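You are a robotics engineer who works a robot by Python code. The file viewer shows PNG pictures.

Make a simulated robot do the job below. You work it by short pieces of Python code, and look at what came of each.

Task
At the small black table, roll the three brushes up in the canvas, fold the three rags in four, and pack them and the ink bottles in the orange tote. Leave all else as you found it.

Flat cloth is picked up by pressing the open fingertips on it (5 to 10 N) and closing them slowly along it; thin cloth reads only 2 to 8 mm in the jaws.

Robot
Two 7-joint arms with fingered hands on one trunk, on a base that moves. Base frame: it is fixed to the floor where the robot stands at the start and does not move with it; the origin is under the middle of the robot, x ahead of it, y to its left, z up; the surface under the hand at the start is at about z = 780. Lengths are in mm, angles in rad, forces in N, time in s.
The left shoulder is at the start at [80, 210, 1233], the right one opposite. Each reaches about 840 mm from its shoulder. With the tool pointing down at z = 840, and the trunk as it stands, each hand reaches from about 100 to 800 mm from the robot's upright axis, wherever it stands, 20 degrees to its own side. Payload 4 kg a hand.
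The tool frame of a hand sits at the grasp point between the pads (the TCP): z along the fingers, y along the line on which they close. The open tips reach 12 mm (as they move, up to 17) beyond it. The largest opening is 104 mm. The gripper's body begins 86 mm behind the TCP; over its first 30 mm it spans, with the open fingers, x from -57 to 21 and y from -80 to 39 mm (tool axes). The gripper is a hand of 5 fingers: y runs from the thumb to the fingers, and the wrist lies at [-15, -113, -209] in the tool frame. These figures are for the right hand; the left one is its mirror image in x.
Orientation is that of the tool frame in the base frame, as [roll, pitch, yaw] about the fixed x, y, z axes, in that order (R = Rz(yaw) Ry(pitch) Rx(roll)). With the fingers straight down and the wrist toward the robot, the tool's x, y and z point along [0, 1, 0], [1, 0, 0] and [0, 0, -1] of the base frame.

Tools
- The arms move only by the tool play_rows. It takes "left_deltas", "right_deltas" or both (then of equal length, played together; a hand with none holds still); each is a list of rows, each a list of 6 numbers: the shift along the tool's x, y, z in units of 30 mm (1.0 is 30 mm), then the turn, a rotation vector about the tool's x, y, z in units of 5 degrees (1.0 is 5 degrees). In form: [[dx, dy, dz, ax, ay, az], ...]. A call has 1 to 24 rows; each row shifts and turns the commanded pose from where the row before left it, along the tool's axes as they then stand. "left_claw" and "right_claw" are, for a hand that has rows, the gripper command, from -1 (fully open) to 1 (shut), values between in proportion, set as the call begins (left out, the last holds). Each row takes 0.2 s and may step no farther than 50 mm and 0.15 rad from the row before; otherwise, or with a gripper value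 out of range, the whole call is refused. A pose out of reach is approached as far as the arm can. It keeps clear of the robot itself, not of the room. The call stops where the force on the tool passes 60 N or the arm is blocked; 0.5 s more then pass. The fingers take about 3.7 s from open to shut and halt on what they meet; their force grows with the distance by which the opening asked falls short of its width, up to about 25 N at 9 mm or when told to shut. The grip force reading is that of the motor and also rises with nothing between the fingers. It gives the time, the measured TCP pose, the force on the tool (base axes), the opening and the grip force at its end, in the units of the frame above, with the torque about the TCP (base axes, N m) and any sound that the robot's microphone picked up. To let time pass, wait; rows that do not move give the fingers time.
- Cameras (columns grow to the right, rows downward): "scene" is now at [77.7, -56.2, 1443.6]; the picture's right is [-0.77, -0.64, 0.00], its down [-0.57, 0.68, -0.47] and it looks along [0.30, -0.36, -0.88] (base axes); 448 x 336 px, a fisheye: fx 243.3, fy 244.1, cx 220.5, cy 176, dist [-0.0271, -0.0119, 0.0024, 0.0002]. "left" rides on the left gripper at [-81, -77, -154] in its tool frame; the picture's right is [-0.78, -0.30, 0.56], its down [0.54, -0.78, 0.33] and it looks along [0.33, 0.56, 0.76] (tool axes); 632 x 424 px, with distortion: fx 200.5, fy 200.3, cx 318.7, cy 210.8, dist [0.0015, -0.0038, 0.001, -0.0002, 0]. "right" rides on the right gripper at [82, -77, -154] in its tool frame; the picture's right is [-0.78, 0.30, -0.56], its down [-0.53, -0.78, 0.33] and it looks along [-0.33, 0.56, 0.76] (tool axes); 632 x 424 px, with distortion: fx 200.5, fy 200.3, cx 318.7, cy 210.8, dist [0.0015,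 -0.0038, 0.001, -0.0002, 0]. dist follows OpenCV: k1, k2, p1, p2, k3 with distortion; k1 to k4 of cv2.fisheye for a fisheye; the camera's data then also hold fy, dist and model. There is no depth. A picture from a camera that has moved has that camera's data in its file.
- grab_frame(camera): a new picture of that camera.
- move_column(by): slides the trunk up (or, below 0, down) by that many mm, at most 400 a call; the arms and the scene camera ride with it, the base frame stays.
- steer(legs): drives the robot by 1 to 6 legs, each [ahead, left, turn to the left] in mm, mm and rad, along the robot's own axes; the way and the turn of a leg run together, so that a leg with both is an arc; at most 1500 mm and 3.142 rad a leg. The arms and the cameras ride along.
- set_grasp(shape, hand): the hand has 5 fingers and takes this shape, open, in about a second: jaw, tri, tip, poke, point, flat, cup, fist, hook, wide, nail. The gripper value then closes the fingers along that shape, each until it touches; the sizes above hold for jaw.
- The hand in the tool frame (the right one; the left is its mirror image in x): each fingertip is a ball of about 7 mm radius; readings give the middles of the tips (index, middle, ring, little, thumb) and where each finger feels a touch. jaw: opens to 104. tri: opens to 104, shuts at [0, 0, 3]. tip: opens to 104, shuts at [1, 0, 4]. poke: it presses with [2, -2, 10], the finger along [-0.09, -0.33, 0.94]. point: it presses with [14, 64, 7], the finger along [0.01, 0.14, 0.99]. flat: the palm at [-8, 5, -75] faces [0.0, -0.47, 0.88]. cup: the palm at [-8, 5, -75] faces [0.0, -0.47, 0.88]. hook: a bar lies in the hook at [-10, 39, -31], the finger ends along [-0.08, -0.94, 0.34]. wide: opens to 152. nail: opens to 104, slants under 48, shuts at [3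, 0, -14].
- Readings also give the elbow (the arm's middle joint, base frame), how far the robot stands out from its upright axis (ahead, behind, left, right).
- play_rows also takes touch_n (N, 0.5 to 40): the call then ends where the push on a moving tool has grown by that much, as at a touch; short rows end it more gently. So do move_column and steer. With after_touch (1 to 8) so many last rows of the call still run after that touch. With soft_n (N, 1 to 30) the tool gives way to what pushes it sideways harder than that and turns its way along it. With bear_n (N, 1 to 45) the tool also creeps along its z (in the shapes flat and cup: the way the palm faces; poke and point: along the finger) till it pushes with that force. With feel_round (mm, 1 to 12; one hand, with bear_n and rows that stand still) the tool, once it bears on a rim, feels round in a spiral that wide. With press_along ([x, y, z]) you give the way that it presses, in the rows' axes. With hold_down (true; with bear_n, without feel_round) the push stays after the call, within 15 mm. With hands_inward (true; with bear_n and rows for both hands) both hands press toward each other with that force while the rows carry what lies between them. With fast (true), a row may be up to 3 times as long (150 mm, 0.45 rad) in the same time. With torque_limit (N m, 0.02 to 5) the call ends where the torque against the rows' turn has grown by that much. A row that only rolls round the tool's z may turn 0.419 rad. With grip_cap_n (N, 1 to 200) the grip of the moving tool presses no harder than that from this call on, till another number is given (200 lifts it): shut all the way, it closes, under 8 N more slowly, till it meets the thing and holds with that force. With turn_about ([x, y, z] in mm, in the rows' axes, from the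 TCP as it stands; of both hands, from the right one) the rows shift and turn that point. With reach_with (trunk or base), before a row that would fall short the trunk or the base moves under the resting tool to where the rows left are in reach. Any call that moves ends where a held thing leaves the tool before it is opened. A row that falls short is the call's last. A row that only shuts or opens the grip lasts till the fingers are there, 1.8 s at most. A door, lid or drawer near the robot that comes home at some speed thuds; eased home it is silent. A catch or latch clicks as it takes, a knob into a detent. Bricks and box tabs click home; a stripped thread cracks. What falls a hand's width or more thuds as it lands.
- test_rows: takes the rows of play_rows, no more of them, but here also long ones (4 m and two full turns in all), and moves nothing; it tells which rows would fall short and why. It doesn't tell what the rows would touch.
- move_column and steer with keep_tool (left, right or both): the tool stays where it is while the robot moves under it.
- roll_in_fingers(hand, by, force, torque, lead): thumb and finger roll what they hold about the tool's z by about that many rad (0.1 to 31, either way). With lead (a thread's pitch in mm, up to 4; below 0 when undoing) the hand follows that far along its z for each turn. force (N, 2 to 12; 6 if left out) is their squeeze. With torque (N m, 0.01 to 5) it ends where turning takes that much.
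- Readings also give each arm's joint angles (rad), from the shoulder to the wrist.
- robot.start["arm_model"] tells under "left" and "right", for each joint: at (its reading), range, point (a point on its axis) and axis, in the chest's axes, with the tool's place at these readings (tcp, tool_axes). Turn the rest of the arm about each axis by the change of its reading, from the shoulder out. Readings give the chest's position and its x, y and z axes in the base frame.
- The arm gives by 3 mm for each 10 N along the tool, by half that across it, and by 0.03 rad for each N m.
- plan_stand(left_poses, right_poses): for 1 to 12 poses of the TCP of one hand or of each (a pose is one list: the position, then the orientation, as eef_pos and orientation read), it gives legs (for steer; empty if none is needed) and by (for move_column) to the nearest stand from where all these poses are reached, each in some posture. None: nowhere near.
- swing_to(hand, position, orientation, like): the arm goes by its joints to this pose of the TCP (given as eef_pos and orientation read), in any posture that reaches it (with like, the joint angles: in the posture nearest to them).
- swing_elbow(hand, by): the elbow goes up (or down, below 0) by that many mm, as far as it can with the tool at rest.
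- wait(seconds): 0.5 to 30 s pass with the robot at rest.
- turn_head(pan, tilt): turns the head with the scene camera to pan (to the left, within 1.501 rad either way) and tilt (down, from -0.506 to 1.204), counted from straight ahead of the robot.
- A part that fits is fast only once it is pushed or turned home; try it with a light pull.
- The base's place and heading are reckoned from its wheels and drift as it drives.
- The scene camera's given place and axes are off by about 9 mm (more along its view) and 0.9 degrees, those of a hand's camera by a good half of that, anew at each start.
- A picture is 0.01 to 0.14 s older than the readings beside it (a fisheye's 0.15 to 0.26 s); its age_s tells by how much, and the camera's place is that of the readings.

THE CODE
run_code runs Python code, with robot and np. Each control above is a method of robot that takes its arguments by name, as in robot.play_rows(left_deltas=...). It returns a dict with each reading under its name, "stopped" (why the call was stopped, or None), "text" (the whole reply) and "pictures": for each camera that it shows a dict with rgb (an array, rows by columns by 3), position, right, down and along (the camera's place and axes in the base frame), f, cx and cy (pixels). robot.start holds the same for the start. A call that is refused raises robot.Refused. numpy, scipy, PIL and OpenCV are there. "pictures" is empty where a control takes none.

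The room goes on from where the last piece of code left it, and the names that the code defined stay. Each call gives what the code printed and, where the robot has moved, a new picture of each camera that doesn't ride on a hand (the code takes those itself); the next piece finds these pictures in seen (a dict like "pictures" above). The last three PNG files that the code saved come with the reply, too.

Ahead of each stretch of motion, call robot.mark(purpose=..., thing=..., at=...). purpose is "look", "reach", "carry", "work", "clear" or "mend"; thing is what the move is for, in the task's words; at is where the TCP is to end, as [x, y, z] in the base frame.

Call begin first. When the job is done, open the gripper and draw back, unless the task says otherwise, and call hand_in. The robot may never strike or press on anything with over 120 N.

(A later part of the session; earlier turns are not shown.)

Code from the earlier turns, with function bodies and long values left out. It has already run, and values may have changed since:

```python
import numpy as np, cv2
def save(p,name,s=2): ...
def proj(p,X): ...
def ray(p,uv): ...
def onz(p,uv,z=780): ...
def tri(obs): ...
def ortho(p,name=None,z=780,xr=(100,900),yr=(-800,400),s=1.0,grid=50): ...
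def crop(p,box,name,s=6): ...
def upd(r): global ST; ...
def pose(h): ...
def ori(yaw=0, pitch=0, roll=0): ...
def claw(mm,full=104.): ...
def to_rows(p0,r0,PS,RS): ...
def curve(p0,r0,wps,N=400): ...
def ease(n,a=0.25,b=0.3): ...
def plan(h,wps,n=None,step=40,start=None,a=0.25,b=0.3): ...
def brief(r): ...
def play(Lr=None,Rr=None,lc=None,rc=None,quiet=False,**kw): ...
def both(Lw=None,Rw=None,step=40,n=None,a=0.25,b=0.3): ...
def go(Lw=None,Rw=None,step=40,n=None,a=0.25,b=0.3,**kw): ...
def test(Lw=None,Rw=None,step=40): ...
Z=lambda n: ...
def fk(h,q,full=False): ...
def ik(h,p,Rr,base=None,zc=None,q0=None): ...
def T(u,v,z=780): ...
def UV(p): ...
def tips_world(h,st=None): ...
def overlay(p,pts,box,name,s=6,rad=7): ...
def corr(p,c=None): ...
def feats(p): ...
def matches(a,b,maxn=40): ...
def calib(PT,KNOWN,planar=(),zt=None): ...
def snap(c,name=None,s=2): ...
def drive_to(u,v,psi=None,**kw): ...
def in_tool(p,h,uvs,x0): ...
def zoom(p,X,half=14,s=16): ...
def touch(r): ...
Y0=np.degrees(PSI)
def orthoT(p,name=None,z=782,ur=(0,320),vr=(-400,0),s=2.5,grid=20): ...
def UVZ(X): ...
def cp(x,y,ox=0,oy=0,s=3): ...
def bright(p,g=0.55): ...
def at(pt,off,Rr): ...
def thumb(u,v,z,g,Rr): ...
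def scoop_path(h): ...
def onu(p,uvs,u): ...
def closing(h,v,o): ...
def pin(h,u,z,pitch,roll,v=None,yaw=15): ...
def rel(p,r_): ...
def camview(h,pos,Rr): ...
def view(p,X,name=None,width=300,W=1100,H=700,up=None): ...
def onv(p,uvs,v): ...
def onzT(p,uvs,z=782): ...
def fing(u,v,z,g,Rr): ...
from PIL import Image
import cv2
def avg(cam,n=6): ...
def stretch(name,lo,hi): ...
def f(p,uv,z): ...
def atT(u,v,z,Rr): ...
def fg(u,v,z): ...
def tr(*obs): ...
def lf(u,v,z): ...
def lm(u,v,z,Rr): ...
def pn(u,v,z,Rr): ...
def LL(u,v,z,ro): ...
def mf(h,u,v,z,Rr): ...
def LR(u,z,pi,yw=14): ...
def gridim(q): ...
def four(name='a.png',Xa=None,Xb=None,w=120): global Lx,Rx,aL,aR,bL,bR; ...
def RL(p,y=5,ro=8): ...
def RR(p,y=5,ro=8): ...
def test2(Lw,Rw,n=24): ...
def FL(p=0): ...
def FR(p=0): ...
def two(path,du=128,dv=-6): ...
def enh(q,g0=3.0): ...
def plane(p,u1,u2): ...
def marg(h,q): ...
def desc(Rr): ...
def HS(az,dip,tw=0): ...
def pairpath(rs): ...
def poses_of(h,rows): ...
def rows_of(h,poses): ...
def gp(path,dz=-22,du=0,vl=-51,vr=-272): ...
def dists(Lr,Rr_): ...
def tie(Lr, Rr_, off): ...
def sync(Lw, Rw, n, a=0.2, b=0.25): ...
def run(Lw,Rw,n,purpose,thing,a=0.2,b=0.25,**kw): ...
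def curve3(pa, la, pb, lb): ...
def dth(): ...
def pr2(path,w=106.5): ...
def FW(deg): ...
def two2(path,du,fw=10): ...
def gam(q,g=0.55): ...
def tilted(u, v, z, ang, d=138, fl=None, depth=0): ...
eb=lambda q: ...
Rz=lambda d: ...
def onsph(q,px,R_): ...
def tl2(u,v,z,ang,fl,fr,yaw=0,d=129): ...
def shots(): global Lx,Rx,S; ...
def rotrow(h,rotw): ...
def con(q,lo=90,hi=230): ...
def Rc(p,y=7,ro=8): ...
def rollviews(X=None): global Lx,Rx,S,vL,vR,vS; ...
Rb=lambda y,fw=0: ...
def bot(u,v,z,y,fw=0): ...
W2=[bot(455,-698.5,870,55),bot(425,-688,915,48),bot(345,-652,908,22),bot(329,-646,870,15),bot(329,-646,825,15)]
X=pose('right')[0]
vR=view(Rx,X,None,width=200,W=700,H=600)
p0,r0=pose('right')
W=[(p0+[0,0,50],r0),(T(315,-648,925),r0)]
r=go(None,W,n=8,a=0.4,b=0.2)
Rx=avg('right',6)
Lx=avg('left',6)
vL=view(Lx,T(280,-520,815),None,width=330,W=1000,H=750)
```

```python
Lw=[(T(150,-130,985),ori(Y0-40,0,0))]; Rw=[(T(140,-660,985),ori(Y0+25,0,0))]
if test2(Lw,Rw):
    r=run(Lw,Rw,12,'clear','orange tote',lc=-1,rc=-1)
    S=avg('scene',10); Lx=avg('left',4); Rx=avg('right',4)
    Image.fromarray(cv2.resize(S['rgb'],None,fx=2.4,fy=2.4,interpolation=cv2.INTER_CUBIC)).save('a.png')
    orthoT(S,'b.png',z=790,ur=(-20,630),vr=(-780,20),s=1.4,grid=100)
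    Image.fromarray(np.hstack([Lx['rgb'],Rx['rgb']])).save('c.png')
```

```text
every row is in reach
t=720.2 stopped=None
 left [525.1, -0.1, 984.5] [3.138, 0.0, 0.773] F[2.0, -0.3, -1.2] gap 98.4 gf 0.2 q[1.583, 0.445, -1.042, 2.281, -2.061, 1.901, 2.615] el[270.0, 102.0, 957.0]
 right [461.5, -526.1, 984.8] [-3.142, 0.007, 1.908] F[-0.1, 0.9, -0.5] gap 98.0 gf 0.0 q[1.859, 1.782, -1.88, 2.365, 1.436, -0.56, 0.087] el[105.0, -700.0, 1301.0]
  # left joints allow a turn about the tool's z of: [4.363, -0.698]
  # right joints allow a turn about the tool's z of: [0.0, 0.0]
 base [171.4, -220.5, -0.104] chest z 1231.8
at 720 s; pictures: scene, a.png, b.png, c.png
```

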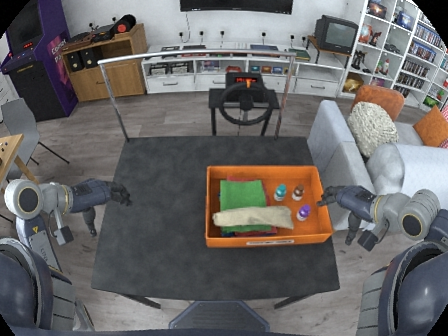

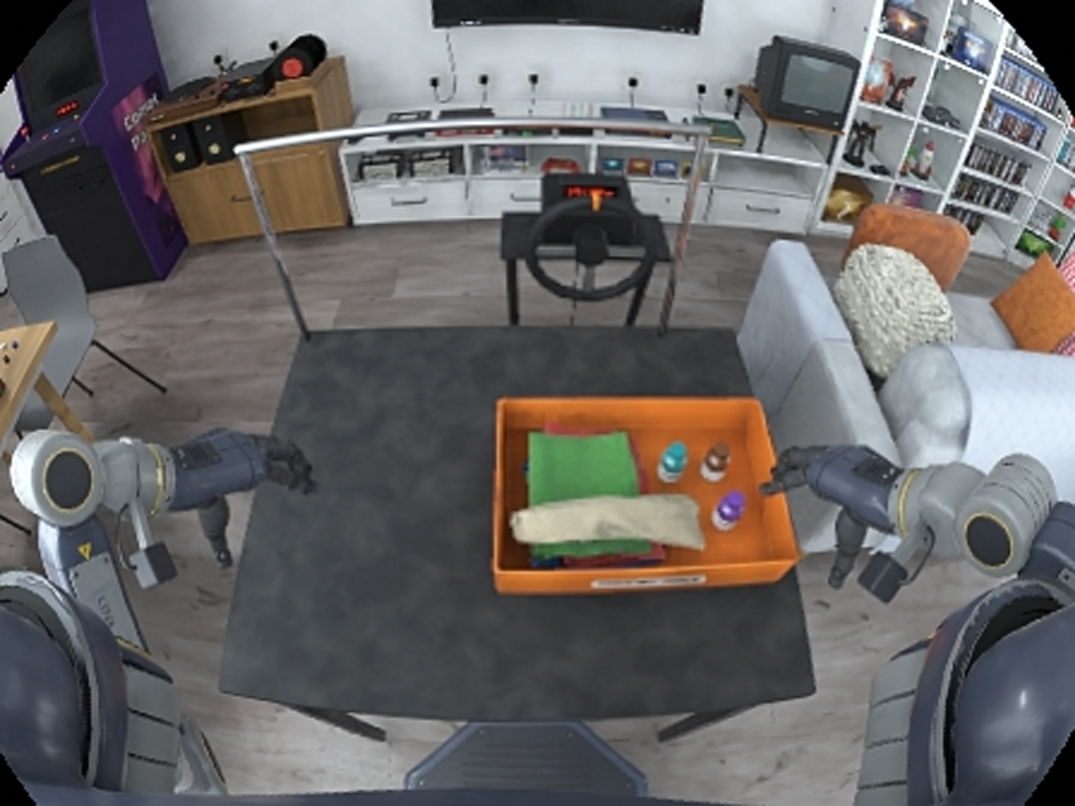

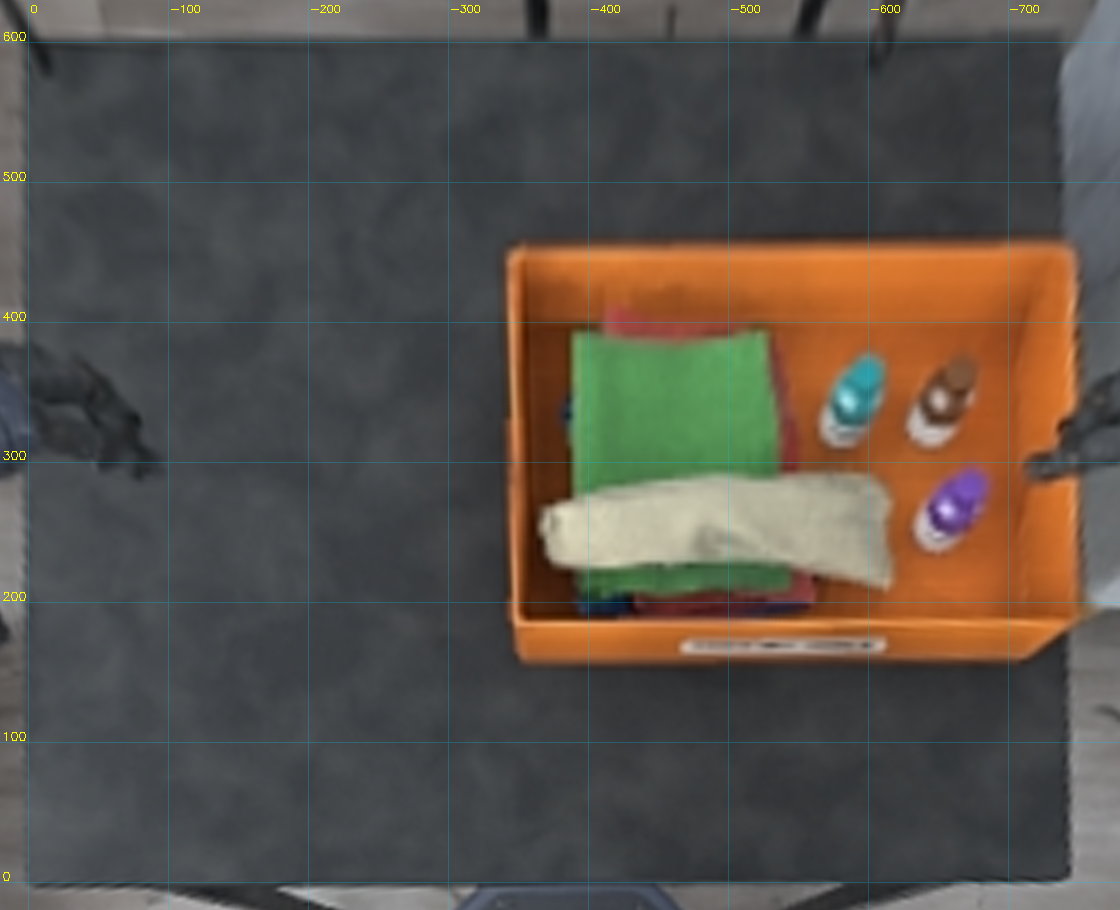

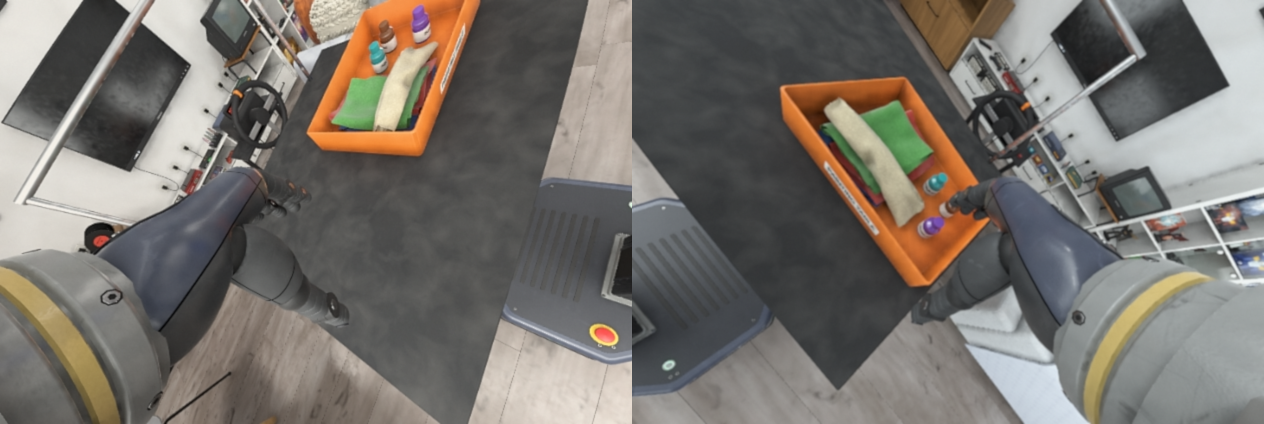

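Request:
hand_in()

```text
Handed in.
```

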